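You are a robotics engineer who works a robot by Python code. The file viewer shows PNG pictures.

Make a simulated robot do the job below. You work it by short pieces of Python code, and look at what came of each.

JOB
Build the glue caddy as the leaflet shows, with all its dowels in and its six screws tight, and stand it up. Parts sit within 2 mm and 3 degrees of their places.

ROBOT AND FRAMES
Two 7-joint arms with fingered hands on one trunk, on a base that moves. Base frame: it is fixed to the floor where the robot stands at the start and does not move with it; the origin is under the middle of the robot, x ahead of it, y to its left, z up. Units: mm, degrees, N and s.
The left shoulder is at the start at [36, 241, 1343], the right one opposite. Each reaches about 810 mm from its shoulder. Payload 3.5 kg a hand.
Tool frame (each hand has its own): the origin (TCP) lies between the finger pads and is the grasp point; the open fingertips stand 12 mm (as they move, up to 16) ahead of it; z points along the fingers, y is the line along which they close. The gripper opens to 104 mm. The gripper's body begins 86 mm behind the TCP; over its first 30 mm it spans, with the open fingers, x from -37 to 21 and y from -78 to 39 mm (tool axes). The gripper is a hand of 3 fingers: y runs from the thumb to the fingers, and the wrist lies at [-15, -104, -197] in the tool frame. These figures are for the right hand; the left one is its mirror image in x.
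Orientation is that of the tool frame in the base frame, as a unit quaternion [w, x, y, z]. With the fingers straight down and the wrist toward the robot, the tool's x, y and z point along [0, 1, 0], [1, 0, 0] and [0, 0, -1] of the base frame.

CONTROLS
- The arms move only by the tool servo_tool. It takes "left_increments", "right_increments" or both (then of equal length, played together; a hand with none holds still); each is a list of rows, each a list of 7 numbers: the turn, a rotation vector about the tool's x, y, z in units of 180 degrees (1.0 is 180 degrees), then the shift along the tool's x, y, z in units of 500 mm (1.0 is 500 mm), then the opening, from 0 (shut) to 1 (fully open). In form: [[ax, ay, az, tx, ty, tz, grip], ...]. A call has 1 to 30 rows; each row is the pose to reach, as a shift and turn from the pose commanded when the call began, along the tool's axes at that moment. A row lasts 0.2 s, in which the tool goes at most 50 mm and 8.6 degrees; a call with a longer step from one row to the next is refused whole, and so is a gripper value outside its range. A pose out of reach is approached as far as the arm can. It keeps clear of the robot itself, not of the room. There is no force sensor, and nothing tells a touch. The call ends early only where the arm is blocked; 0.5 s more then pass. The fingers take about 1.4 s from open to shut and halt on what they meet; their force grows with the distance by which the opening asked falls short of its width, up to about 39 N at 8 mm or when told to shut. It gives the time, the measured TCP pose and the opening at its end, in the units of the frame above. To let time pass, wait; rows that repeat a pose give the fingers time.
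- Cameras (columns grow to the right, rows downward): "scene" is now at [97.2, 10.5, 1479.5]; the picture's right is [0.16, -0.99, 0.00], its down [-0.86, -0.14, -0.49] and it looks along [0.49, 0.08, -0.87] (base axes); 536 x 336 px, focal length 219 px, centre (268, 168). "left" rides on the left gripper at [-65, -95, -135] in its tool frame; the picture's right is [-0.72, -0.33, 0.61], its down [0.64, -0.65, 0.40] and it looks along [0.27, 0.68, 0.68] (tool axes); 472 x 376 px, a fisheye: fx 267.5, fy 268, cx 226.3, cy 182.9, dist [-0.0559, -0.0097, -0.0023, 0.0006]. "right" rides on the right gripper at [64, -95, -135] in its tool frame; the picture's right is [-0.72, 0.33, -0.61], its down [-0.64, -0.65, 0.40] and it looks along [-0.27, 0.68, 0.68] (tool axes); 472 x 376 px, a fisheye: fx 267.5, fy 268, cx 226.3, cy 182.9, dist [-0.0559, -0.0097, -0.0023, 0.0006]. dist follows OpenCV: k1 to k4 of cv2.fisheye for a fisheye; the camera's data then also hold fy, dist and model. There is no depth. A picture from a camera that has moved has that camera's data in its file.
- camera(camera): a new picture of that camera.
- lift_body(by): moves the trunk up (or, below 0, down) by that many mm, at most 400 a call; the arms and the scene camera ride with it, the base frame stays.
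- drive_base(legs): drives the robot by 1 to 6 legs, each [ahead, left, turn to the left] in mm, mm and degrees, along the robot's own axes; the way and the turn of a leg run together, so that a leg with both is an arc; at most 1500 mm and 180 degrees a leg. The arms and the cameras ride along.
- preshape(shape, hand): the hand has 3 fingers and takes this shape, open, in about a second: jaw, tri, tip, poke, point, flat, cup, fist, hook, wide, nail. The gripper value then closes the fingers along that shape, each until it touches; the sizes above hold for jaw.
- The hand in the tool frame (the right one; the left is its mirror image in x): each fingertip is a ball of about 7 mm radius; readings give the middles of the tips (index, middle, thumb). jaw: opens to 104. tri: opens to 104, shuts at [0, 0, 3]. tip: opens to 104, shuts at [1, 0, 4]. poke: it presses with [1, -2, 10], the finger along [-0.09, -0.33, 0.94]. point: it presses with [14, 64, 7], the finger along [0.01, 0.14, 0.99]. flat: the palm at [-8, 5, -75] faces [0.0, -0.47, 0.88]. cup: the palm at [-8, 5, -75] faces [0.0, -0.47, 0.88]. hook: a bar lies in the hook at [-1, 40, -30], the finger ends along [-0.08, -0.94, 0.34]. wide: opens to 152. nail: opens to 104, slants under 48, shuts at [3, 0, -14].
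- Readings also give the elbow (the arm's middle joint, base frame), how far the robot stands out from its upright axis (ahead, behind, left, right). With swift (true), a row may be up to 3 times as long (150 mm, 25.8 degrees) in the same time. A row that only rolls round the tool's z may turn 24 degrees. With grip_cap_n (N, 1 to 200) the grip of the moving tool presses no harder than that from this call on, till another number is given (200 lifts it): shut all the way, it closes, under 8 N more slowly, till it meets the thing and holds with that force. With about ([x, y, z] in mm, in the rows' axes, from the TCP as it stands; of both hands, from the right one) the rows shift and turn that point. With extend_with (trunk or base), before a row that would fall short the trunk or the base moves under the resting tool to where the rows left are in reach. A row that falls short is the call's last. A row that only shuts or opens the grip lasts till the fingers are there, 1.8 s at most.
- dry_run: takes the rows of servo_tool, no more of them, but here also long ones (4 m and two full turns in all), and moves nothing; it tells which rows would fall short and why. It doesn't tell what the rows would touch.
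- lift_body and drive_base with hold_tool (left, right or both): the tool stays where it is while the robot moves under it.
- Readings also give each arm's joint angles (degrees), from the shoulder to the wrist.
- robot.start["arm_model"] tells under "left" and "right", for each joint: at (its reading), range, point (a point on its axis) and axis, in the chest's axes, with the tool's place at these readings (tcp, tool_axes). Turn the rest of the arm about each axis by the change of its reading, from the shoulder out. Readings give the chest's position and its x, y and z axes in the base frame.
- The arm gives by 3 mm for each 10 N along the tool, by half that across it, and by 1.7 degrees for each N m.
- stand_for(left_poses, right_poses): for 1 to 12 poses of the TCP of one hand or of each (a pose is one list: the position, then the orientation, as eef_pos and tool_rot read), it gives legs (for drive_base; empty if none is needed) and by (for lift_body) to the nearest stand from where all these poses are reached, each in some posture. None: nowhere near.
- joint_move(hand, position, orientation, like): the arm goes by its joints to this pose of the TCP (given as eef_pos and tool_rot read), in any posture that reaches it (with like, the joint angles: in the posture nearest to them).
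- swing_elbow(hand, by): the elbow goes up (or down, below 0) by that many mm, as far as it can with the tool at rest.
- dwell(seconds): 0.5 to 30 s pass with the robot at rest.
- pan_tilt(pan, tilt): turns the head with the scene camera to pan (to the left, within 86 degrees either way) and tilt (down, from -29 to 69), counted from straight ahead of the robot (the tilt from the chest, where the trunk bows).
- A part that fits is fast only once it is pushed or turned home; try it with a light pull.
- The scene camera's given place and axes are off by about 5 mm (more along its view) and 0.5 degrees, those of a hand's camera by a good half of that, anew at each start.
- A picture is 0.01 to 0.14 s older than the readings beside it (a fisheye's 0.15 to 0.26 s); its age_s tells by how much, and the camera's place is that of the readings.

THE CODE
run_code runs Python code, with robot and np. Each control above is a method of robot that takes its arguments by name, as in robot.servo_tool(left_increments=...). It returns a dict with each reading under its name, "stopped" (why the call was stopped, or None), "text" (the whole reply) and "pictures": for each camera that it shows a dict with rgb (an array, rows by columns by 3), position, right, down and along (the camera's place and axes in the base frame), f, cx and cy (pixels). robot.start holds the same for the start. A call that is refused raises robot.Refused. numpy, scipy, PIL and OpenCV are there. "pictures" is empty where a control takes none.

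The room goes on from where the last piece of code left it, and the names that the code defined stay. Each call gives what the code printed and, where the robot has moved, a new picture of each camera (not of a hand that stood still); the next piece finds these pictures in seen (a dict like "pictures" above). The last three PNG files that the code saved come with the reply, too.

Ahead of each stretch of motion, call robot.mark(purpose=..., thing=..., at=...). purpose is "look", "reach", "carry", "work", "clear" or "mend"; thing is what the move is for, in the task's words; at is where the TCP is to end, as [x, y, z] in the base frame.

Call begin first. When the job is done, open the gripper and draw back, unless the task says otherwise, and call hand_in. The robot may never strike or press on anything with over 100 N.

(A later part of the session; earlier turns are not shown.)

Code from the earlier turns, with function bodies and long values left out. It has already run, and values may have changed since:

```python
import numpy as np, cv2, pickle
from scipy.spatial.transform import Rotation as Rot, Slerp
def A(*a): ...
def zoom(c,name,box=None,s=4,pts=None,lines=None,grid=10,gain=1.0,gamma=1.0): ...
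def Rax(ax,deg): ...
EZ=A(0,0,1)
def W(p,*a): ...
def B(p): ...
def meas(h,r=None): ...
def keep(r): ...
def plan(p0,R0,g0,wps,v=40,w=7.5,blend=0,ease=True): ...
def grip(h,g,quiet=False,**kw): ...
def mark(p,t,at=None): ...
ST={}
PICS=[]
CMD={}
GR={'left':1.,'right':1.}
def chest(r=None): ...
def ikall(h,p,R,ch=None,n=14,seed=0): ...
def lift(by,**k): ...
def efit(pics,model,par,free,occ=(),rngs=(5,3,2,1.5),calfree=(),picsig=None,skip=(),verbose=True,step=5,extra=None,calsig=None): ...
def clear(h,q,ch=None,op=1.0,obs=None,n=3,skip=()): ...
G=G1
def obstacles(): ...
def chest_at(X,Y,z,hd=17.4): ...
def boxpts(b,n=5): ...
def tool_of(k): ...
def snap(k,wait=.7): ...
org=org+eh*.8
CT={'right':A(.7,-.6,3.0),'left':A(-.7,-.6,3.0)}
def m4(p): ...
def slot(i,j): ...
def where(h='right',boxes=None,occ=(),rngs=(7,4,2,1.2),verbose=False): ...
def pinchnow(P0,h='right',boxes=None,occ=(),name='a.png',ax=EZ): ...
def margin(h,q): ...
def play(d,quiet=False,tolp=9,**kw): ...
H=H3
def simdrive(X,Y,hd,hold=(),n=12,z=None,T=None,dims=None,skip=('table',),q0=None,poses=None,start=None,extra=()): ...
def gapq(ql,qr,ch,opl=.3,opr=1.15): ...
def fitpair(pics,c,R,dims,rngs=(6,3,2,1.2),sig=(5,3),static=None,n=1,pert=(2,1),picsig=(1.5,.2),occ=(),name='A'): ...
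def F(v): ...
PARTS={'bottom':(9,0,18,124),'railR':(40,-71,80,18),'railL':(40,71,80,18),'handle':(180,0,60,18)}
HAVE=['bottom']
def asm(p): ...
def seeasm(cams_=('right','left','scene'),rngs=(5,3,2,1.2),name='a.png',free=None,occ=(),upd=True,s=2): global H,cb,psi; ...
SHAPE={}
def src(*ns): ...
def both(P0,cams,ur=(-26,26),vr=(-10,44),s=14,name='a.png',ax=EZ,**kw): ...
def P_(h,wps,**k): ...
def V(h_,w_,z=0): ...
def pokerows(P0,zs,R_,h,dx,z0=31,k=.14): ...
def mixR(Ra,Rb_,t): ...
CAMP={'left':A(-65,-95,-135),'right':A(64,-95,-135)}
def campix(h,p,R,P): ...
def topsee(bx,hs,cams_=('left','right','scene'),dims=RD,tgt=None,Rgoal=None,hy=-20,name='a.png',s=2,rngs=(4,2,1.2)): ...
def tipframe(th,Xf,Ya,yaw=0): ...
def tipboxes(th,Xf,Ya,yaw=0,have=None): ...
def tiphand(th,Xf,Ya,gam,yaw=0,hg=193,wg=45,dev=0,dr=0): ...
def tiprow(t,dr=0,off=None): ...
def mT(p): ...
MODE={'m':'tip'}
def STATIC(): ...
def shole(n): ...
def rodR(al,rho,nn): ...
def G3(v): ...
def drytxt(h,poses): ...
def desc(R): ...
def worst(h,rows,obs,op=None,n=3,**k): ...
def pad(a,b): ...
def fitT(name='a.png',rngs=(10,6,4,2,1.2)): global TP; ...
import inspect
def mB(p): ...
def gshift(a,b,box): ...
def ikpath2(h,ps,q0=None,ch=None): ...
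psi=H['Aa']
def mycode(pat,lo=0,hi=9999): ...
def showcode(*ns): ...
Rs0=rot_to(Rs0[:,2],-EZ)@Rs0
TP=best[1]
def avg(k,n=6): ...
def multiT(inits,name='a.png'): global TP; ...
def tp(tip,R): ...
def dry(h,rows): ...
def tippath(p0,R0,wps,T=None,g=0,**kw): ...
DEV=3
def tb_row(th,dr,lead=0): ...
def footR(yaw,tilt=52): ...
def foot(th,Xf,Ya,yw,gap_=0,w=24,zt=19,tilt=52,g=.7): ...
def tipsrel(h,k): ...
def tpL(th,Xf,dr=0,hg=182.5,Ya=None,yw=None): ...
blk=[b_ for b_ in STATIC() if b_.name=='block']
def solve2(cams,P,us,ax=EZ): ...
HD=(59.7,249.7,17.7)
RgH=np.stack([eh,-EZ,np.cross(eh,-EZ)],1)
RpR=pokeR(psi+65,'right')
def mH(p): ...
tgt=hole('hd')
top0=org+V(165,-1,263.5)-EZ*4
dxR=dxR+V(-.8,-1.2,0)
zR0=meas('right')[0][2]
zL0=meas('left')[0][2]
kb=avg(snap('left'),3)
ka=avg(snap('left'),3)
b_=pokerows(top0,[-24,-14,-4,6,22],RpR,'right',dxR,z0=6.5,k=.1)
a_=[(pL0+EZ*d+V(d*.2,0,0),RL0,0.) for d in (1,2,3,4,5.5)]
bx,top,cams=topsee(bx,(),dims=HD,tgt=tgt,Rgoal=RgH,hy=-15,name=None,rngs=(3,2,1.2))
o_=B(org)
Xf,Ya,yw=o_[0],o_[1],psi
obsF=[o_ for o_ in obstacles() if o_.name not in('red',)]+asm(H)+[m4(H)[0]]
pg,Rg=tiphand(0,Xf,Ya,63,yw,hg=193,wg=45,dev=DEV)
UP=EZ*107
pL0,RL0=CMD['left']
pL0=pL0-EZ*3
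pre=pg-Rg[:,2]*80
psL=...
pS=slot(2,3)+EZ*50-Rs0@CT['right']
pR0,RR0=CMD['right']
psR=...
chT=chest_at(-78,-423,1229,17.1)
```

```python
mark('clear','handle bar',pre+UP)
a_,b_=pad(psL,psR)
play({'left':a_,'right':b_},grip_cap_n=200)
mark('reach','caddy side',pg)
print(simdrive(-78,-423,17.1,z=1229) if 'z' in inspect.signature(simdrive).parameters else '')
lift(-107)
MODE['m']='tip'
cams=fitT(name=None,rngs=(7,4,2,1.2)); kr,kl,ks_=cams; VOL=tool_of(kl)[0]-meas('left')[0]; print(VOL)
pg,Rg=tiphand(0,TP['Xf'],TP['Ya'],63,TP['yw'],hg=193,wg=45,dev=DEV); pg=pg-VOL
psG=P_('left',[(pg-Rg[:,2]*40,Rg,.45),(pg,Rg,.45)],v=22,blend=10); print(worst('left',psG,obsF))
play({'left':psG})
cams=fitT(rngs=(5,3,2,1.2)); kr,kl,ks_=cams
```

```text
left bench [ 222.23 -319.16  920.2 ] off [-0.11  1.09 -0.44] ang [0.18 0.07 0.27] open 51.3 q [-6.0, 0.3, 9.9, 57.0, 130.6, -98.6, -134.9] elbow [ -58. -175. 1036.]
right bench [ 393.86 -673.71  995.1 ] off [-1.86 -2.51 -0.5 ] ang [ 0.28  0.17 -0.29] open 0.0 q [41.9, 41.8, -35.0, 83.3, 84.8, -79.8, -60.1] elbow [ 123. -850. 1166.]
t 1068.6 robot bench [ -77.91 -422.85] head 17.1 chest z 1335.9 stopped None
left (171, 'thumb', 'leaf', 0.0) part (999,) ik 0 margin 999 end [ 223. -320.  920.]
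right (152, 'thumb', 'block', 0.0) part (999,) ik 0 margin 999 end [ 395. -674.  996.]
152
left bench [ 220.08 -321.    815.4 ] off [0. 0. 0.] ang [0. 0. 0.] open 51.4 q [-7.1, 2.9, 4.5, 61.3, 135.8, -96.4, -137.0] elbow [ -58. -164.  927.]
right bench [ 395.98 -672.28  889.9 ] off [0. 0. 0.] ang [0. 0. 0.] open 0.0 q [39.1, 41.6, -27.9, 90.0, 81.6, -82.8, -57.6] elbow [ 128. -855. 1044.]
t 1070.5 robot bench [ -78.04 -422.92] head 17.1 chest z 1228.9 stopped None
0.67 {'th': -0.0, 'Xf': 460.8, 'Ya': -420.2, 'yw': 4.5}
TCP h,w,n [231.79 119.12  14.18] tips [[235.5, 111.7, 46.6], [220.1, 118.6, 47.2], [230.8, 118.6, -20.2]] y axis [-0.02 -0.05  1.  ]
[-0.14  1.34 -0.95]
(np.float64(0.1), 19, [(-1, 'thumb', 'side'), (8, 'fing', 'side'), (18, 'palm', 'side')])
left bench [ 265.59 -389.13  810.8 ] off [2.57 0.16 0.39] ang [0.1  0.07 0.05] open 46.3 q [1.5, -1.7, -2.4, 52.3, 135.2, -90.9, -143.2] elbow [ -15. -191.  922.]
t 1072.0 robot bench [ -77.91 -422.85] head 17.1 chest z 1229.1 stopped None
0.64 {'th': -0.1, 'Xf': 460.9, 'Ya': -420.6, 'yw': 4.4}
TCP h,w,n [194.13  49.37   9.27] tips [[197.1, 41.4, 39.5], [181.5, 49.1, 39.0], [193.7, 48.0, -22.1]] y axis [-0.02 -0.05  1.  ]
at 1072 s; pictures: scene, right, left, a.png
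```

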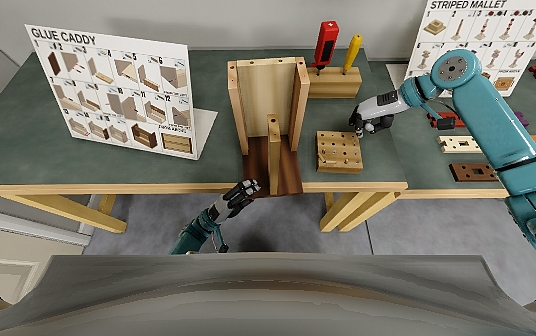

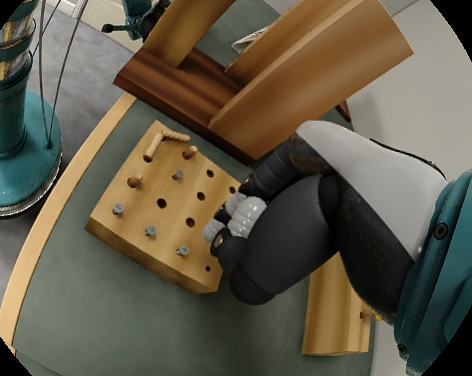

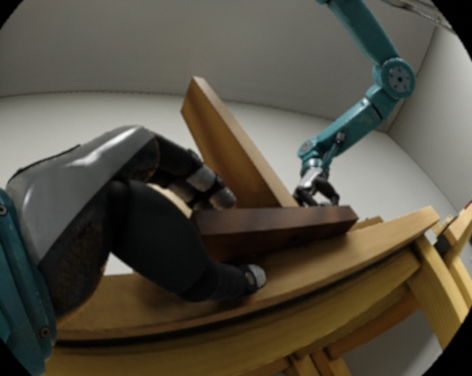

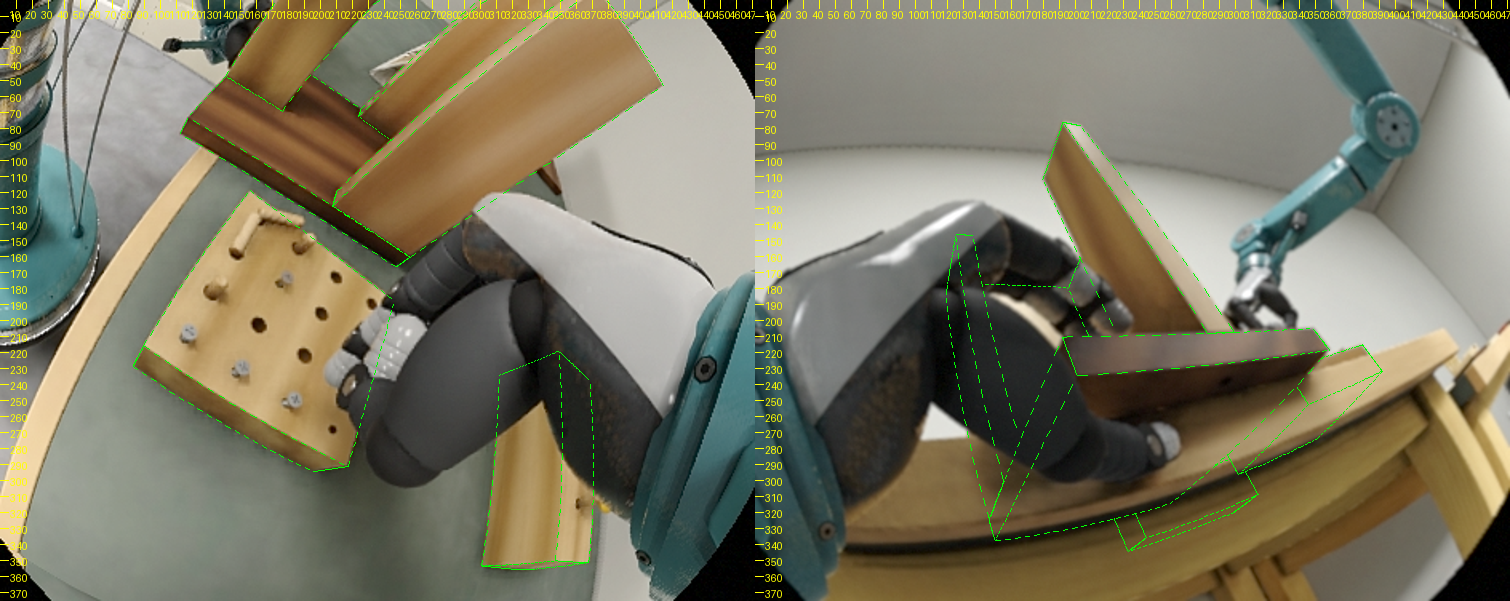

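```python
VOL=tool_of(kl)[0]-meas('left')[0]
o,a,b,n=tipframe(0,TP['Xf'],TP['Ya'],TP['yw']); pl,Rl=CMD['left']
TIP=dict(p=pl+EZ*2-a*1,R=Rl,o=o-VOL,ax=b)
arc=[tiprow(t,0 if t<55 else 3) for t in np.linspace(5,90,18)]
print(drytxt('left',arc)[:700]); print(robot.start['arm_model']['left']['range'])
rr=ikpath2('left',arc)
for r_,p_ in list(zip(rr,arc))[::2]+[(rr[-1],arc[-1])]: print(B(p_[0]).round(),r_[0].round(),round(r_[1],1),round(margin('left',r_[0])),clear('left',r_[0],None,.3,obstacles(),n=2))
```

```text
every row is in reach
[[-66.0, 170.0], [-23.0, 147.0], [-147.0, 147.0], [2.0, 144.0], [-164.0, 164.0], [-115.0, 115.0], [-172.0, 172.0]]
[ 266. -389.  829.] [  -5.   -2.   -2.   66.  134.  -83. -134.] 0.0 21 [(26, 'thumb', 'table'), (34, 'palm', 'table')]
[ 273. -388.  863.] [ -12.   -1.   -4.   84.  133.  -67. -119.] 0.0 22 [(43, 'thumb', 'table'), (48, 'palm', 'table')]
[ 287. -387.  894.] [ -15.    1.   -6.   98.  128.  -53. -103.] 0.0 24 [(69, 'palm', 'table'), (69, 'thumb', 'table')]
[ 305. -386.  923.] [-15.   6. -10. 108. 120. -38. -83.] 0.1 29 [(93, 'palm', 'table'), (95, 'wrist', 'table')]
[ 329. -384.  948.] [-10.  16. -16. 116. 106. -22. -54.] 0.0 28 [(105, 'wrist', 'table'), (119, 'palm', 'table')]
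[ 357. -382.  966.] [  2.  29. -27. 119.  60. -11.  11.] 0.1 25 [(109, 'palm', 'leaf'), (117, 'fing', 'leaf')]
[ 387. -380.  981.] [ 12.  32. -30. 119.  40. -21.  45.] 0.0 25 [(89, 'palm', 'leaf'), (94, 'fing', 'leaf')]
[ 419. -377.  991.] [ 24.  36. -35. 115.  41. -28.  61.] 0.0 29 [(63, 'palm', 'leaf'), (69, 'fing', 'leaf')]
[ 453. -375.  995.] [ 35.  36. -40. 107.  52. -34.  65.] 0.1 37 [(35, 'palm', 'leaf'), (44, 'fing', 'leaf')]
[ 470. -373.  995.] [ 40.  36. -42. 103.  58. -36.  65.] 0.1 41 [(21, 'palm', 'leaf'), (34, 'fing', 'leaf')]
at 1072 s; pictures: scene
```

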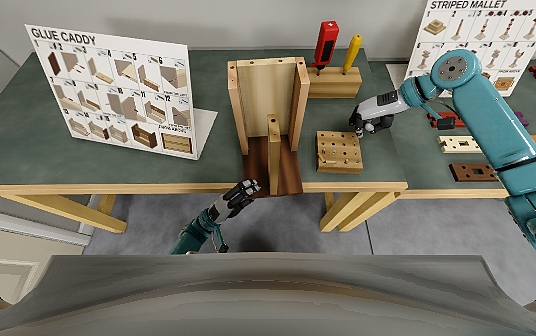

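```python
mark('work','caddy',tiprow(90)[0])
play({'left':[(TIP['p'],Rl,.25),(TIP['p'],Rl,0),(TIP['p'],Rl,0),(TIP['p'],Rl,0),(TIP['p'],Rl,0)]},grip_cap_n=200,quiet=True); print(ST['r']['left_opening'],ST['r']['left_fingertips'])
drf=lambda t:float(np.interp(t,[0,25,60,90],[0,1.5,5.5,6]))
ts=[1.5,4,8,13,18,23,28,33,38,42,45]
r=play({'left':[tiprow(t,drf(t)) for t in ts]})
cams=multiT([dict(th=45),dict(th=42,Xf=TP['Xf']+12)],name=None); cams=fitT(rngs=(4,2,1.2)); kr,kl,ks_=cams
```

```text
7.6 [[-5.5, 10.0, 3.7], [14.9, 10.8, 4.0], [0.7, -16.0, 3.1]]
left bench [ 330.03 -383.12  946.5 ] off [-1.14  0.87  1.62] ang [-0.08 -0.07 -0.04] open 7.5 q [-5.8, 23.6, -23.3, 114.4, 125.1, -14.1, -68.4] elbow [-50. -72. 947.]
t 1077.0 robot bench [ -77.94 -422.95] head 17.1 chest z 1229.1 stopped None
0.77 {'th': 46.2, 'Xf': 459.0, 'Ya': -420.9, 'yw': 4.3}
0.77 {'th': 46.2, 'Xf': 459.0, 'Ya': -420.9, 'yw': 4.3}
0.77 {'th': 46.2, 'Xf': 459.0, 'Ya': -420.9, 'yw': 4.3}
TCP h,w,n [192.46  46.66  12.11] tips [[196.6, 39.7, 22.6], [179.1, 48.3, 23.4], [191.2, 44.6, -2.8]] y axis [ 0.   -0.05  1.  ]
at 1077 s; pictures: scene, left, a.png
```

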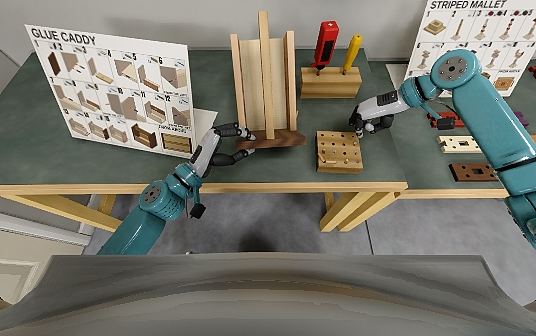

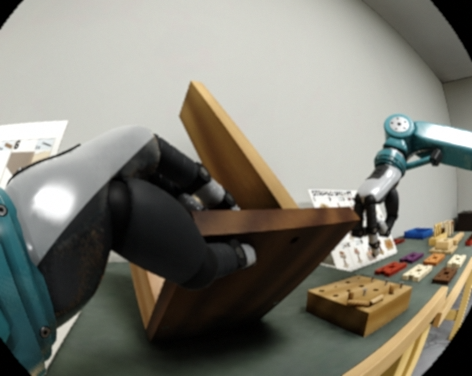

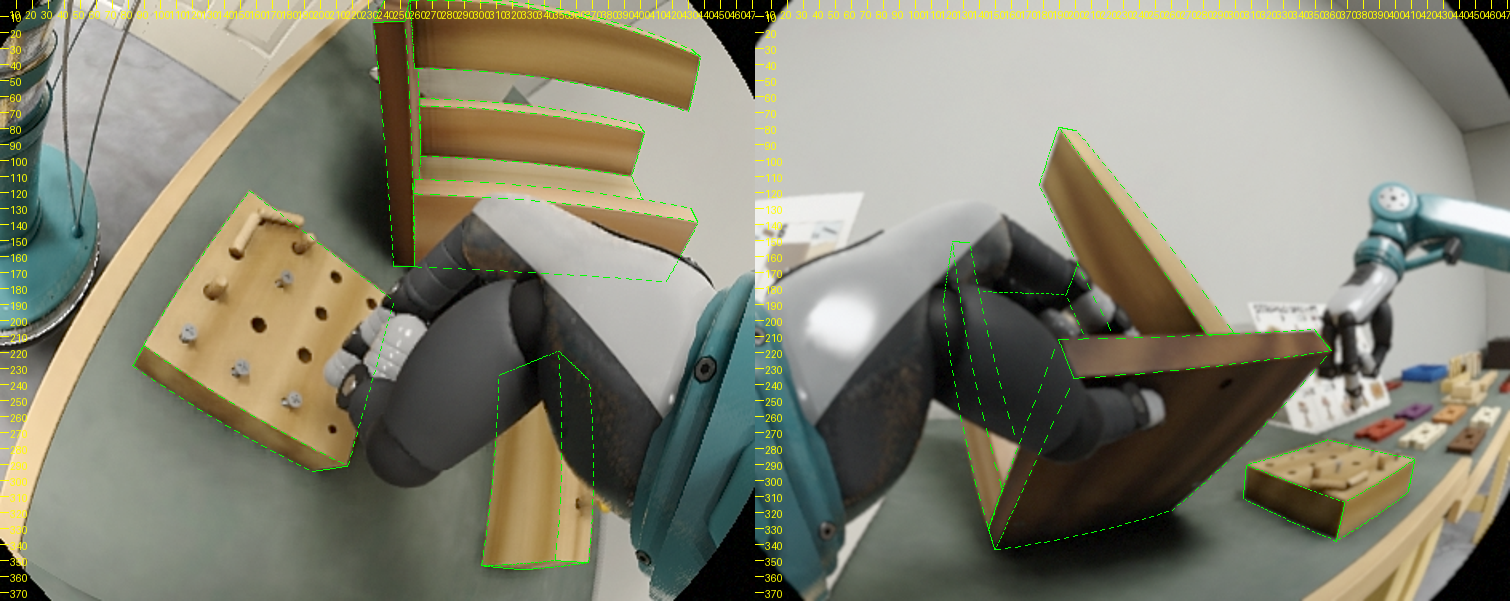

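```python
VOL=tool_of(kl)[0]-meas('left')[0]
o,a,b,n=tipframe(0,TP['Xf'],TP['Ya'],TP['yw']); o=o-VOL; pm,Rm=meas('left'); Qi=Rax(b,-TP['th'])
TIP=dict(p=o+Qi@(pm-o),R=Rax(b,-45)@CMD['left'][1],o=o,ax=b)
drf=lambda t:float(np.interp(t,[45,60,90],[2,4.5,5]))
ts=[49,53,58,63,68,73,78,82,85,87.5,89,90]
rows=[tiprow(t,drf(t)) for t in ts]
print(dry('left',rows),worst('left',rows,obstacles(),op=.15))
r=play({'left':rows})
cams=multiT([dict(th=90),dict(th=90,Xf=TP['Xf']-15)],name=None); cams=fitT(rngs=(4,2,1.2)); kr,kl,ks_=cams
def partT(nm,cams,dims=None):
    o,a,b,n=tipframe(TP['th'],TP['Xf'],TP['Ya'],TP['yw'])
    st=[b_ for b_ in mT(TP) if b_.name!=nm]; b0=[b_ for b_ in mT(TP) if b_.name==nm][0]
    bx,cs=fitpair(cams,b0.c,b0.R,tuple(b0.h*2) if dims is None else dims,static=st,rngs=(3,2,1.2),sig=(2,1)); M=np.stack([a,b,n],1).T
    print(nm,'shift h,w,n',M@(bx.c-b0.c),'turn',M@np.degrees(Rot.from_matrix(bx.R@b0.R.T).as_rotvec())); return bx
_=partT('handle',cams)
```

```text
ok (np.float64(0.2), 1, [(21, 'palm', 'leaf'), (35, 'fing', 'leaf'), (61, 'thumb', 'leaf')])
left bench [ 464.15 -371.81  992.  ] off [-1.74  1.17  5.35] ang [-0.52 -0.34  0.25] open 7.6 q [86.5, 46.1, -108.1, 102.5, 164.0, 11.3, -8.2] elbow [ 205.   13. 1178.]
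t 1079.8 robot bench [ -78.04 -422.92] head 17.1 chest z 1230.4 stopped None
0.8 {'th': 90.2, 'Xf': 456.4, 'Ya': -419.7, 'yw': 3.8}
0.8 {'th': 90.2, 'Xf': 456.4, 'Ya': -419.7, 'yw': 3.8}
0.81 {'th': 90.2, 'Xf': 456.5, 'Ya': -419.6, 'yw': 3.8}
TCP h,w,n [192.    47.73  11.26] tips [[195.5, 40.9, 20.8], [178.5, 49.5, 22.4], [191.2, 45.5, -3.9]] y axis [-0.01 -0.03  1.  ]
score [  0.83 959.  ]
handle shift h,w,n [-0.38 -0.46 -0.38] turn [ 0.06  0.15 -0.76]
at 1080 s; pictures: scene, left, a.png
```

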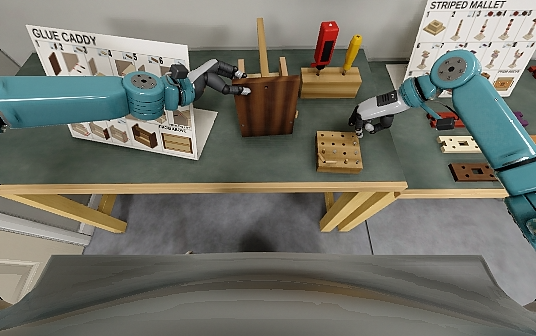

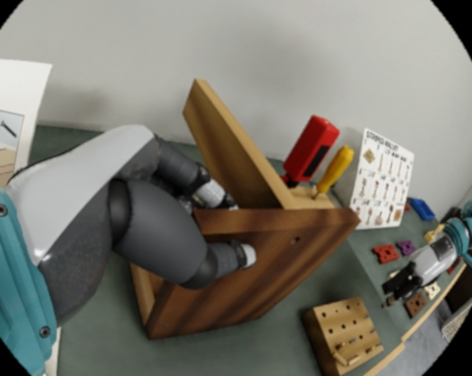

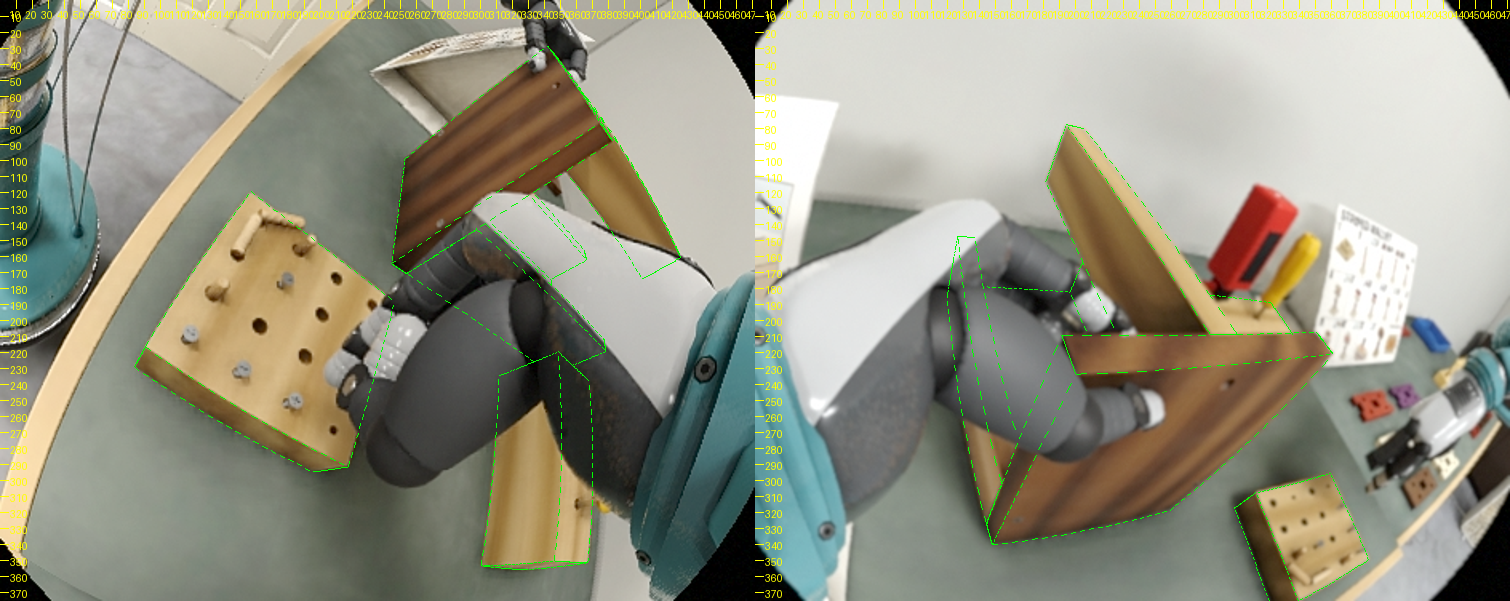

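```python
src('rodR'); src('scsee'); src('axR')
Ph,nn=shole('sH'); ly=np.cross(EZ,nn); tb=tipboxes(90,TP['Xf'],TP['Ya'],TP['yw']); obsA=[o_ for o_ in obstacles() if o_.name!='red']+tb
def hgrip(n_=36,h_=186,pit=0,dev=0):
    o,a,b,n=tipframe(90,TP['Xf'],TP['Ya'],TP['yw']); R=np.stack([n,-b,-a],1); R=Rax(b,pit)@Rax(n,dev)@R
    return o+a*h_+n*n_-R[:,2]*3.5,R
for pit,dev in ((0,0),(-12,0),(12,0),(0,-10),(0,10)):
    pHg,RHg=hgrip(pit=pit,dev=dev); res=ikall('left',pHg,RHg,None,n=8)
    print(pit,dev,desc(RHg),G3(pHg+RHg@CAMP['left']-Ph),campix('left',pHg,RHg,Ph).round(),[(round(m),q.round().tolist(),clear('left',q,None,.2,[o_ for o_ in obsA if o_.name!='handle'],n=2)) for m,q in res[:1]])
pHg,RHg=hgrip(); qlH=ikall('left',pHg,RHg,None,n=8)[0][1]
ROD=(CT['right']+Rs0.T@(-EZ*38),Rs0.T@EZ)
for rho in (-110,-90,-62,-30,0,30):
    Ri=rodR(0,rho,nn); p_=Ph+nn*5-Ri@ROD[0]; res=ikall('right',p_,Ri,None,n=8)
    if res: m,q=res[0]; print(rho,round(np.degrees(Rot.from_matrix(Ri@Rs0.T).magnitude())),round(m),q.round().tolist(),G3(p_+Ri@CAMP['right']-Ph),gapq(qlH,q,chest(),.2,.1)[0],dry('right',[(p_,Ri,0)]))
```

```text
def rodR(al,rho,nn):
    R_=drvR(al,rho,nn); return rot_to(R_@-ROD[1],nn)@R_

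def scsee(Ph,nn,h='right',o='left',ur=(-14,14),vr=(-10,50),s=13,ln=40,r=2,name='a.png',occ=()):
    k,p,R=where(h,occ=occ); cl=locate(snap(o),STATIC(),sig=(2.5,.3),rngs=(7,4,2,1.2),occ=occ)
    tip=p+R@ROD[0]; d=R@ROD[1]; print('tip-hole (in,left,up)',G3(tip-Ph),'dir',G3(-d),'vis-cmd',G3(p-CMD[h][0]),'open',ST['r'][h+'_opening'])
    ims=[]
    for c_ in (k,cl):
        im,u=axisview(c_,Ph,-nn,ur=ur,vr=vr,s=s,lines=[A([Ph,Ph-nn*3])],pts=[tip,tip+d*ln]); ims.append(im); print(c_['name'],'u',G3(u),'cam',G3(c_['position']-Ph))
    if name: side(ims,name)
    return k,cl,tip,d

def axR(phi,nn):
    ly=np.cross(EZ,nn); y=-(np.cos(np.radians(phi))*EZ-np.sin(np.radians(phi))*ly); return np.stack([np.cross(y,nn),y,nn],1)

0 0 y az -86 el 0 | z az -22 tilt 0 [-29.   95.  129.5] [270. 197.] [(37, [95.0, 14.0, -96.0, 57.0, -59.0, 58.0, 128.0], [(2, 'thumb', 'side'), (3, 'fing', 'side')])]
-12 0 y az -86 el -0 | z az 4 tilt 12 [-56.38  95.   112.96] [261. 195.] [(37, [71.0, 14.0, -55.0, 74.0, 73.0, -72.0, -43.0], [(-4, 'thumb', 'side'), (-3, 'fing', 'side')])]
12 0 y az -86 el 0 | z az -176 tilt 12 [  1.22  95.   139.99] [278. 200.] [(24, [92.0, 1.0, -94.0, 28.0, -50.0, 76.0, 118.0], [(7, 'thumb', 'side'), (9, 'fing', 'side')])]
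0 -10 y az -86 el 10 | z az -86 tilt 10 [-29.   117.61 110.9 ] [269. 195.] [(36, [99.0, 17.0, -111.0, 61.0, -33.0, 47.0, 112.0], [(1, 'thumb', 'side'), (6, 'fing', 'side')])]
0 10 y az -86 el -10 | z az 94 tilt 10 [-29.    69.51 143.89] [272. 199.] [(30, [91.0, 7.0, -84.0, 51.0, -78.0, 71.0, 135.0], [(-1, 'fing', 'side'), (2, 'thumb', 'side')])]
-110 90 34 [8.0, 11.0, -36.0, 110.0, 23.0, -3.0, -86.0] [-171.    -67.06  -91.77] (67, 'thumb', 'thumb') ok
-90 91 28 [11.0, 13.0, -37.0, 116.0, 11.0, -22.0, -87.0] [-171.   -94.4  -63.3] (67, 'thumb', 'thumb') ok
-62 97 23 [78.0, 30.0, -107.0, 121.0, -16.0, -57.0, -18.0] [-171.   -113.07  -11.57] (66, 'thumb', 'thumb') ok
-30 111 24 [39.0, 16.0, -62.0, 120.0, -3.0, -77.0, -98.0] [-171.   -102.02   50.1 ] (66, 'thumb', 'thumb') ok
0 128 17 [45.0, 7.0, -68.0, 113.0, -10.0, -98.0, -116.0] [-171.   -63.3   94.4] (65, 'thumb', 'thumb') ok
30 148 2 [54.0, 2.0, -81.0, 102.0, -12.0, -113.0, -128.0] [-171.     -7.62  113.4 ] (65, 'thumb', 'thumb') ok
at 1080 s; pictures: scene
```

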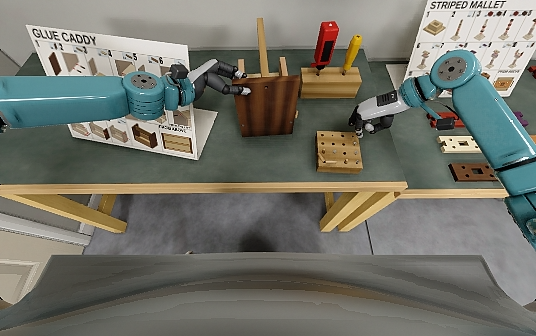

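```python
VOL=tool_of(kl)[0]-meas('left')[0]; pl,Rl=CMD['left']; pl=pl+EZ*4.5
pHg,RHg=hgrip(n_=40,h_=186,pit=-5); pHg=pHg-VOL*.6
psL=[(pl,Rl,.2),(pl-nn*2,Rl,.4)]+plan(pl-nn*2,Rl,.42,[(pl-nn*2+EZ*42+ly*5,mixR(Rl,RHg,.12),.42),(pHg+EZ*68+ly*14-nn*8,mixR(Rl,RHg,.75),.42),(pHg+EZ*42,RHg,.42),(pHg,RHg,.42)],blend=14,v=20,w=7.5)
print(len(psL),dry('left',psL),drytxt('left',psL[:30])[:300]); rr=ikpath2('left',psL)
for r_,p_ in list(zip(rr,psL))[::2]+[(rr[-1],psL[-1])]: print(B(p_[0]).round(),r_[0].round(),round(r_[1],1),clear('left',r_[0],None,p_[2],obsA,n=2))
```

```text
21 ok every row is in reach
[ 466. -373.  991.] [  92.   44. -115.  102.  152.   13.    7.] 0.0 [(-15, 'thumb', 'side'), (5, 'fing', 'side')]
[ 464. -372. 1001.] [ 101.   42. -126.  103.  135.   14.   28.] 0.0 [(-3, 'thumb', 'side'), (11, 'fing', 'side')]
[ 465. -370. 1033.] [ 105.   43. -123.  101.  108.    3.   47.] 0.2 [(19, 'thumb', 'side'), (32, 'palm', 'leaf')]
[ 469. -377. 1039.] [ 75.  44. -76.  95.  96. -29.  29.] 0.0 [(25, 'thumb', 'side'), (36, 'palm', 'leaf')]
[ 474. -385. 1045.] [ 63.  32. -51.  89.  87. -53.  12.] 0.0 [(31, 'thumb', 'side'), (46, 'palm', 'leaf')]
[ 479. -392. 1050.] [ 70.  28. -53.  82.  90. -59.  -2.] 0.1 [(38, 'thumb', 'side'), (56, 'thumb', 'handle')]
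[ 484. -400. 1055.] [ 76.  24. -57.  76.  93. -64. -15.] 0.0 [(46, 'thumb', 'side'), (57, 'thumb', 'handle')]
[ 489. -408. 1051.] [ 81.  20. -61.  70.  93. -68. -27.] 0.0 [(45, 'thumb', 'side'), (51, 'thumb', 'handle')]
[ 494. -415. 1036.] [ 84.  16. -66.  66.  92. -71. -39.] 0.0 [(36, 'thumb', 'side'), (37, 'thumb', 'handle')]
[ 495. -417. 1006.] [ 81.  14. -67.  64.  90. -70. -44.] 0.0 [(10, 'thumb', 'handle'), (11, 'thumb', 'side')]
[ 495. -417.  990.] [ 80.  14. -67.  64.  88. -69. -45.] 0.0 [(0, 'thumb', 'handle'), (2, 'thumb', 'side')]
[ 495. -417.  990.] [ 80.  14. -67.  64.  88. -69. -45.] 0.0 [(0, 'thumb', 'handle'), (2, 'thumb', 'side')]
at 1080 s; pictures: scene
```

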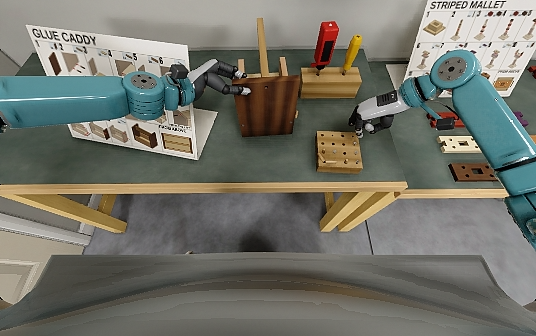

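```python
mark('reach','screw',slot(2,3)+EZ*8)
keep(robot.preshape(shape='tip',hand='right')); GR['right']=1.0; SHAPE['right']='tip'
P0=slot(2,3)+Rs0[:,1]*1.0
k,p,R=where('right',blk); off=(p-meas('right')[0])*A(1,1,0); print(B(off))
p0,R0=CMD['right']; p1=P0+EZ*20-Rs0@CT['right']-off
psR=[(p0,R0,.75),(p0,R0,.5),(p0-EZ*2,R0,.3),(p0-EZ*5,R0,.16)]+plan(p0-EZ*5,R0,.16,[(p1,Rs0,.16)],v=6,w=7)
a_,b_=pad(psL,psR)
play({'left':a_,'right':b_},grip_cap_n=200)
cams=fitT(name='b.png',rngs=(4,2,1.2)); kr,kl,ks_=cams
k,p,R,e=pinchnow(P0,boxes=blk)
```

```text
[1.59 0.91 0.  ]
left bench [ 495.11 -417.15  986.3 ] off [-0.35  0.21 -3.33] ang [ 0.24  0.07 -0.07] open 44.9 q [96.8, 15.7, -100.8, 63.3, 119.9, -50.8, -51.0] elbow [ 281. -131. 1228.]
right bench [ 394.33 -670.19  857.7 ] off [ 0.02  0.93 -0.9 ] ang [-0.31  0.19  0.28] open 15.9 q [37.1, 39.9, -29.3, 86.6, 79.8, -79.9, -61.5] elbow [ 121. -845. 1034.]
t 1085.2 robot bench [ -77.91 -422.85] head 17.1 chest z 1231.6 stopped None
0.72 {'th': 90.0, 'Xf': 456.6, 'Ya': -419.6, 'yw': 3.9}
TCP h,w,n [191.55   0.33  38.4 ] tips [[187.1, -28.6, 32.8], [188.2, -28.7, 50.8], [188.7, 30.5, 38.6]] y axis [-0.01 -1.   -0.  ]
pinch [-1.4   0.92 18.14] vis-cmd [ 0.19  1.84 -1.86] tips [[-0.6, 15.3, 4.1], [0.0, -16.0, 2.8]] open 15.9
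at 1085 s; pictures: scene, right, left, b.png, a.png
```

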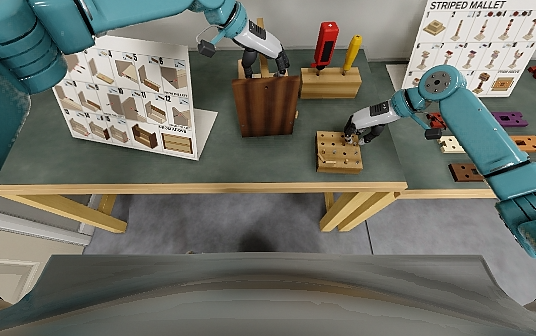

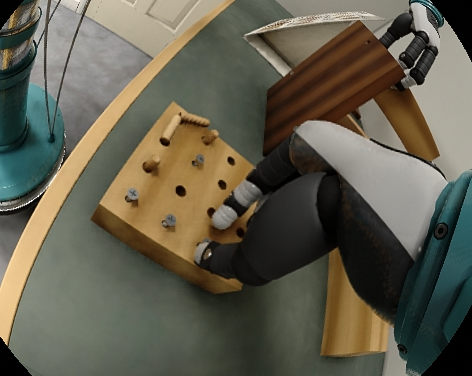

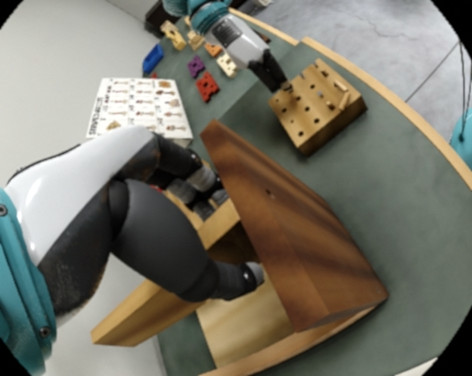

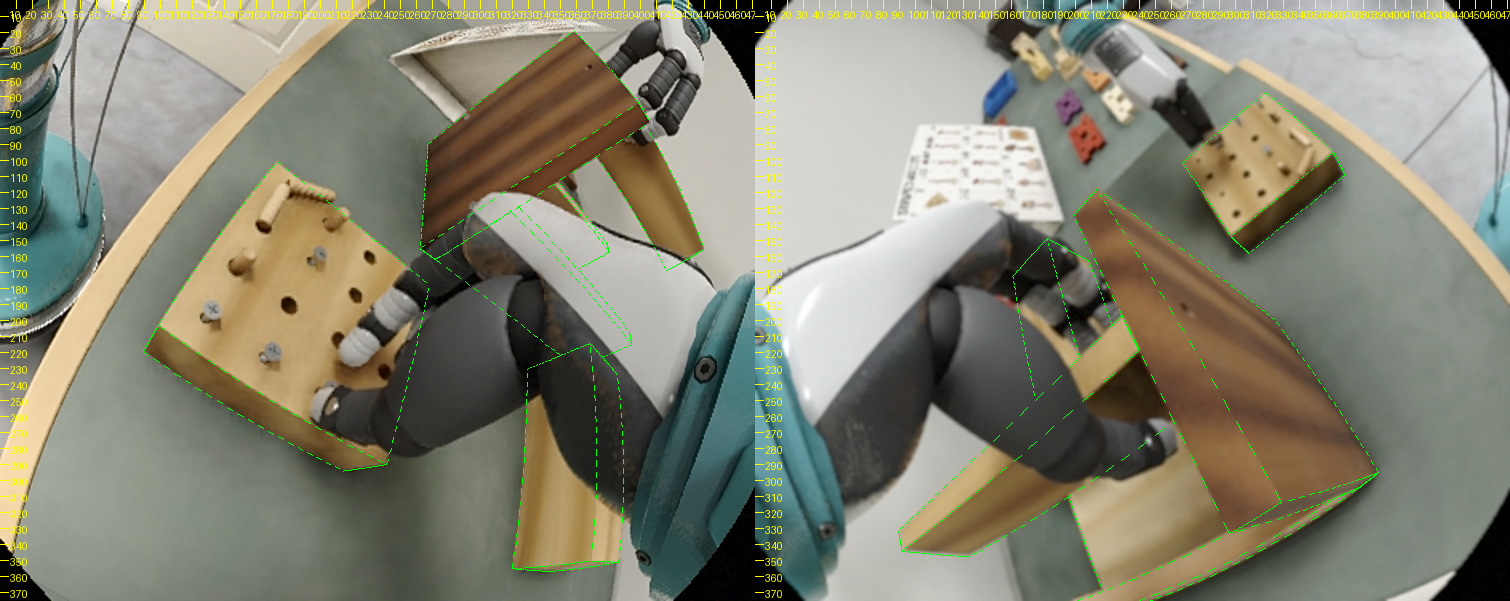

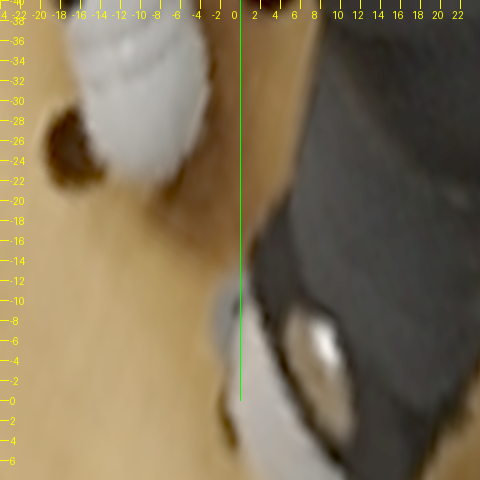

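```python
p1=CMD['right'][0]-e*A(.7,.7,1)+EZ*4.5
pl,Rl=CMD['left']; pl2=pl-ly*3.5+EZ*1.5
rowsR=plan(*CMD['right'],.16,[(p1,Rs0,.16)],v=3.5); rowsL=[(pl-ly*1,Rl,.3),(pl2,Rl,0)]+[(pl2,Rl,0)]*3
a_,b_=pad(rowsL,rowsR); play({'left':a_,'right':b_},quiet=True,grip_cap_n=200); print(ST['r']['left_opening'],ST['r']['left_fingertips'])
k,p,R,e=pinchnow(P0,boxes=blk)
print([B(p+R@t-slot(2,3)).round(1) for t in A(ST['r']['right_fingertips'])[[0,2]]])
```

```text
10.1 [[-5.9, 10.3, 3.6], [6.6, 10.2, 3.7], [-1.7, -16.4, 2.9]]
pinch [-0.92  0.62  8.48] vis-cmd [-0.32  2.17  2.12] tips [[0.6, 13.9, 2.8], [0.0, -16.0, 2.8]] open 17.5
[array([ 1.8, 15.9,  8.7]), array([ -2.7, -13.7,   8.6])]
at 1088 s; pictures: scene, right, left, a.png
```

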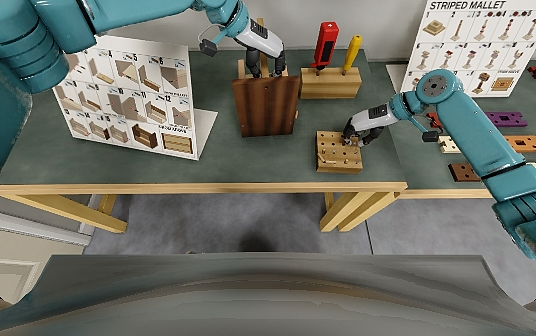

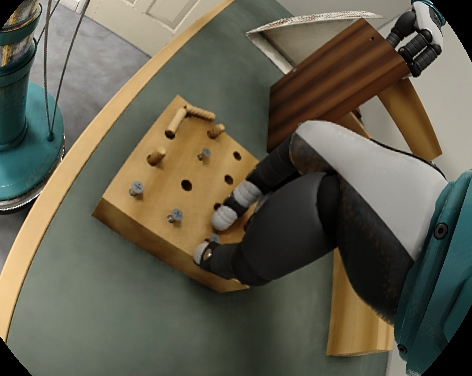

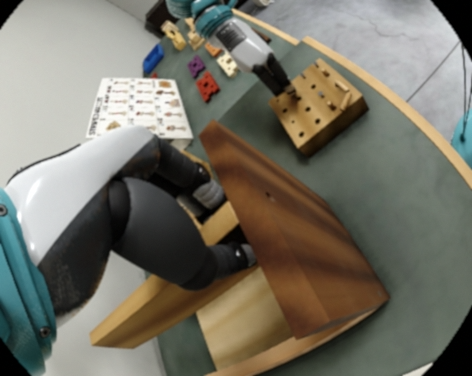

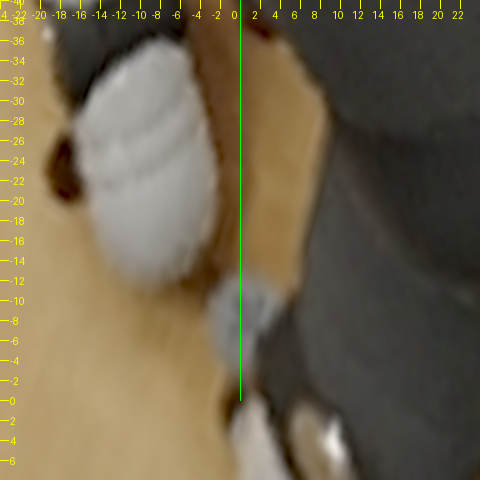

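```python
p0,R0=CMD['right']; p0=p0+W(.6,-.3,0)-W(0,0,0)
play({'right':[(p0,R0,.16)]},quiet=True,grip_cap_n=6)
grip('right',0,grip_cap_n=6,quiet=True)
play({'right':[(p0-EZ*1.8,R0,0),(p0-EZ*3.2,R0,0),(p0-EZ*3.2,R0,0)]},quiet=True)
k,p,R,e=pinchnow(P0,boxes=blk,name=None)
print([B(p+R@t-slot(2,3)).round(1) for t in A(ST['r']['right_fingertips'])[[0,2]]])
p0,R0=CMD['right']
mark('carry','screw',Ph)
play({'right':[(p0+EZ*z,R0,0) for z in (4,9,14,18)]},quiet=True)
k,p,R,e=pinchnow(P0,boxes=blk,name=None)
zoom(k,'a.png',box=(160,195,260,285),s=8,gamma=.7)
```

```text
pinch [0.45 0.24 8.86] vis-cmd [0.45 2.09 5.7 ] tips [[1.8, 7.7, 4.5], [-0.1, -10.4, 2.9]] open 1.2
[array([0.9, 9.6, 7.4]), array([-0.3, -8.6,  8.9])]
pinch [-3.4  -0.76 20.2 ] vis-cmd [-3.38  1.1  -0.97] tips [[2.8, 4.1, 4.4], [0.8, -6.4, 2.5]] open 0.9
at 1092 s; pictures: scene, right, a.png
```

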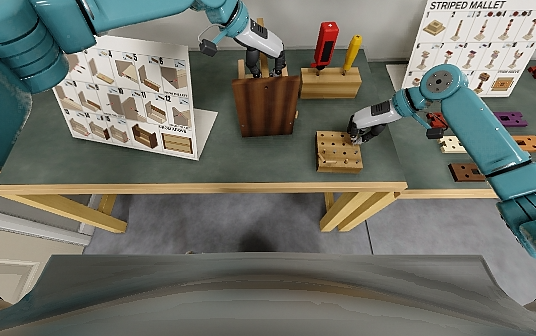

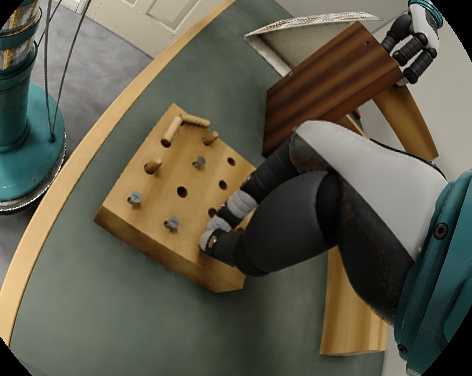

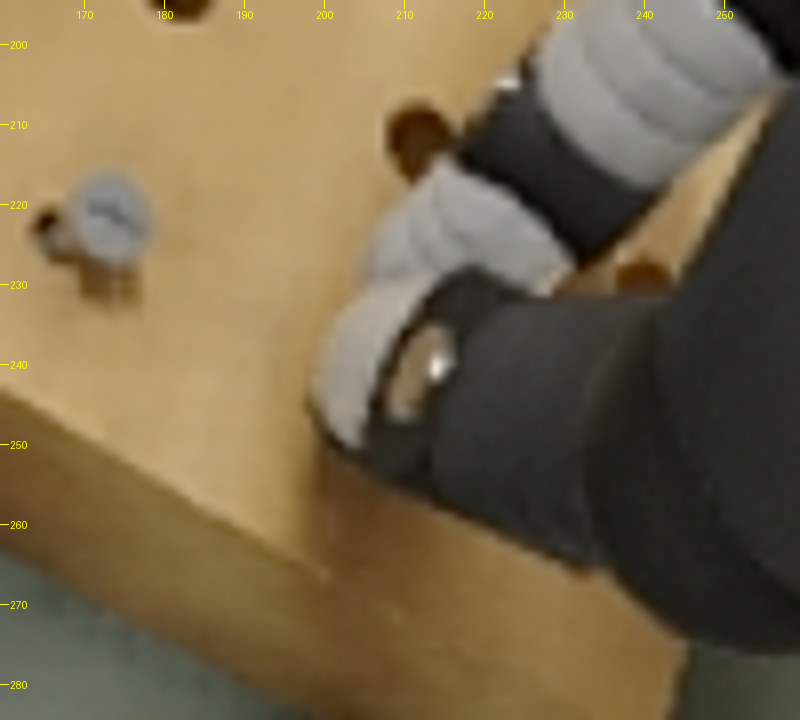

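```python
Hn,_,cams=efit([snap('right'),snap('left'),snap('scene')],mT,TP,dict(kX=8,kY=8,ka=4,Xf=3,Ya=3,yw=2),rngs=(7,4,2,1.2),picsig=(1.5,.2),step=4)
def setblock(Hn):
    global blk
    for k_ in ('kX','kY','ka'): H[k_]=TP[k_]=Hn[k_]; G[k_]=Hn[k_]
    blk=[b_ for b_ in STATIC() if b_.name=='block']
setblock(Hn)
for k_ in ('Xf','Ya','yw'): TP[k_]=Hn[k_]
kr,kl,ks_=cams; kla=avg(kl); ksa=avg(ks_)
both(slot(2,3),(kla,ksa),ur=(-25,25),vr=(-10,35),s=14)
old=[c_ for c_ in PICS if c_['name']=='right' and 1088.5<c_['t']<1091.5]; print([c_['t'] for c_ in old])
zoom(old[-1],'b.png',box=(160,195,260,285),s=8,gamma=.7)
```

```text
kX=383.77(0.47) kY=-625.77(0.46) ka=-3.25(0.14) Xf=456.44(0.56) Ya=-419.58(0.42) yw=3.78(0.10)
resid [(1252, 319, 0.1), (1253, 395, 0.22), (1254, 235, 0.13)]
left u [0.99 0.12 0.  ] cam [-41.13 337.84 280.88]
scene u [ 0.63 -0.78  0.  ] cam [333.89 272.1  536.32]
[1090.3]
at 1092 s; pictures: a.png, b.png
```

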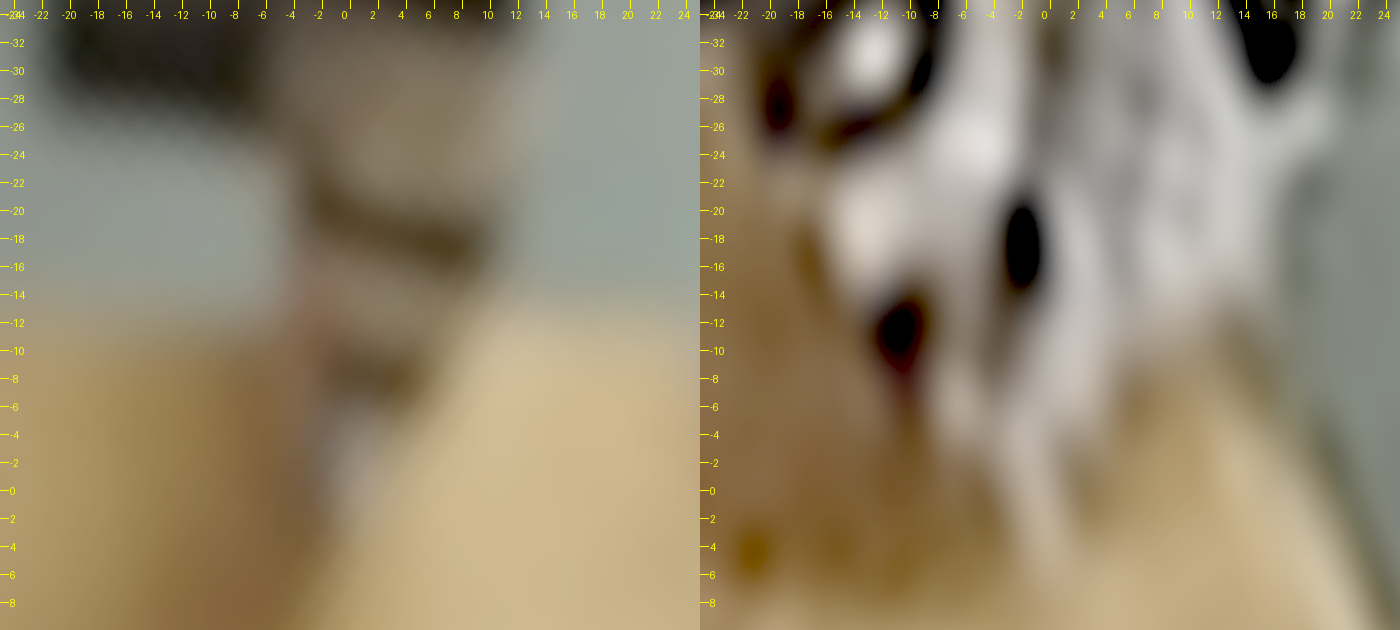

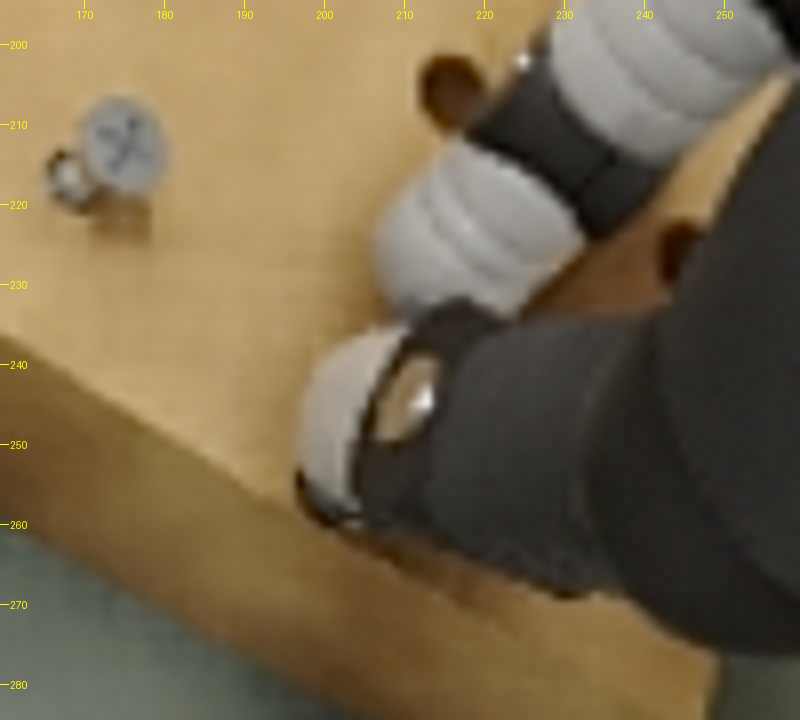

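```python
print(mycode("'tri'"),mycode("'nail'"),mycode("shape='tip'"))
last=None
for c_ in PICS:
    if c_['name']=='right' and (1084<c_['t']<1093 or 806<c_['t']<822) and c_['t']!=last and 'right_eef_pos' in c_:
        last=c_['t']; print(c_['t'],B(c_['right_eef_pos']).round(1),c_['right_opening'],c_['right_fingertips'])
print(B(CMD['right'][0]))
print(robot.start['text'][:1500] if 'text' in robot.start else robot.start.keys())
```

```text
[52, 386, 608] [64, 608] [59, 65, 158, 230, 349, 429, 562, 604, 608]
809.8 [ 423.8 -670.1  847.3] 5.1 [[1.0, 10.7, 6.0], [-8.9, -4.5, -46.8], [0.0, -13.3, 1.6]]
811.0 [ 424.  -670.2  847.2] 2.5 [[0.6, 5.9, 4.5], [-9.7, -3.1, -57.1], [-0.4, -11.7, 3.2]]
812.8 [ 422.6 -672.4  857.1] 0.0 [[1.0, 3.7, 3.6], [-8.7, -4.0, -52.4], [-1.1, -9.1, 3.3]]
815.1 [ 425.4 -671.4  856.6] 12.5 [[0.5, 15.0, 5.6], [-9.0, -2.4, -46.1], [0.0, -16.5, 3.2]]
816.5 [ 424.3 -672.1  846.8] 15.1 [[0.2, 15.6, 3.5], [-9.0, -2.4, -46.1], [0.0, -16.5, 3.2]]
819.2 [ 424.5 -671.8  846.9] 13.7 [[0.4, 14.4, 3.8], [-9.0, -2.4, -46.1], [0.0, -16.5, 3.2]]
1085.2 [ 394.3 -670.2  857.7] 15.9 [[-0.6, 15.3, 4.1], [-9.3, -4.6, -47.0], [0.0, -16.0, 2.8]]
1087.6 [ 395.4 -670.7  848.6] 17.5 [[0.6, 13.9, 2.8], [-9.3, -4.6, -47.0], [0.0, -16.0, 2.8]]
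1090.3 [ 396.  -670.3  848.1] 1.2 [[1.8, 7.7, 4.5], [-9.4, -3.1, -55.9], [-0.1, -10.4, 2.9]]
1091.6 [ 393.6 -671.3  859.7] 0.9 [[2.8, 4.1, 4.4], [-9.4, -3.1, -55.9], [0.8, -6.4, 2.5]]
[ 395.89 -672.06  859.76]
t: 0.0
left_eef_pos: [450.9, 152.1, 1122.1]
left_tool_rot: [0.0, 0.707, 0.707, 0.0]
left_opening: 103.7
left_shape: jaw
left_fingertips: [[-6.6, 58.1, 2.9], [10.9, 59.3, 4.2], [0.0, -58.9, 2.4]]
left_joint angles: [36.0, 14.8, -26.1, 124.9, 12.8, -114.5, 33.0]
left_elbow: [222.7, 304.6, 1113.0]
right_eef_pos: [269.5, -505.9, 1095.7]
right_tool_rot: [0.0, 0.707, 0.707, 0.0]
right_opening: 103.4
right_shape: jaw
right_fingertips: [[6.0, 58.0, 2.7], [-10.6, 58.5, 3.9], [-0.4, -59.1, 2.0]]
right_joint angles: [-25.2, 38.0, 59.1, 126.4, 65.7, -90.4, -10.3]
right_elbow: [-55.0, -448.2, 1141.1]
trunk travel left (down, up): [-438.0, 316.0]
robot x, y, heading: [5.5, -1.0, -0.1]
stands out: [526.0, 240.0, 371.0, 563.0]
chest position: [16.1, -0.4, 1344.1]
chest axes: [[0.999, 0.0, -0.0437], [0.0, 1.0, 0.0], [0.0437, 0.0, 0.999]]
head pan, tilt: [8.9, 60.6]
at 1092 s; pictures: none, as the robot has not moved
```

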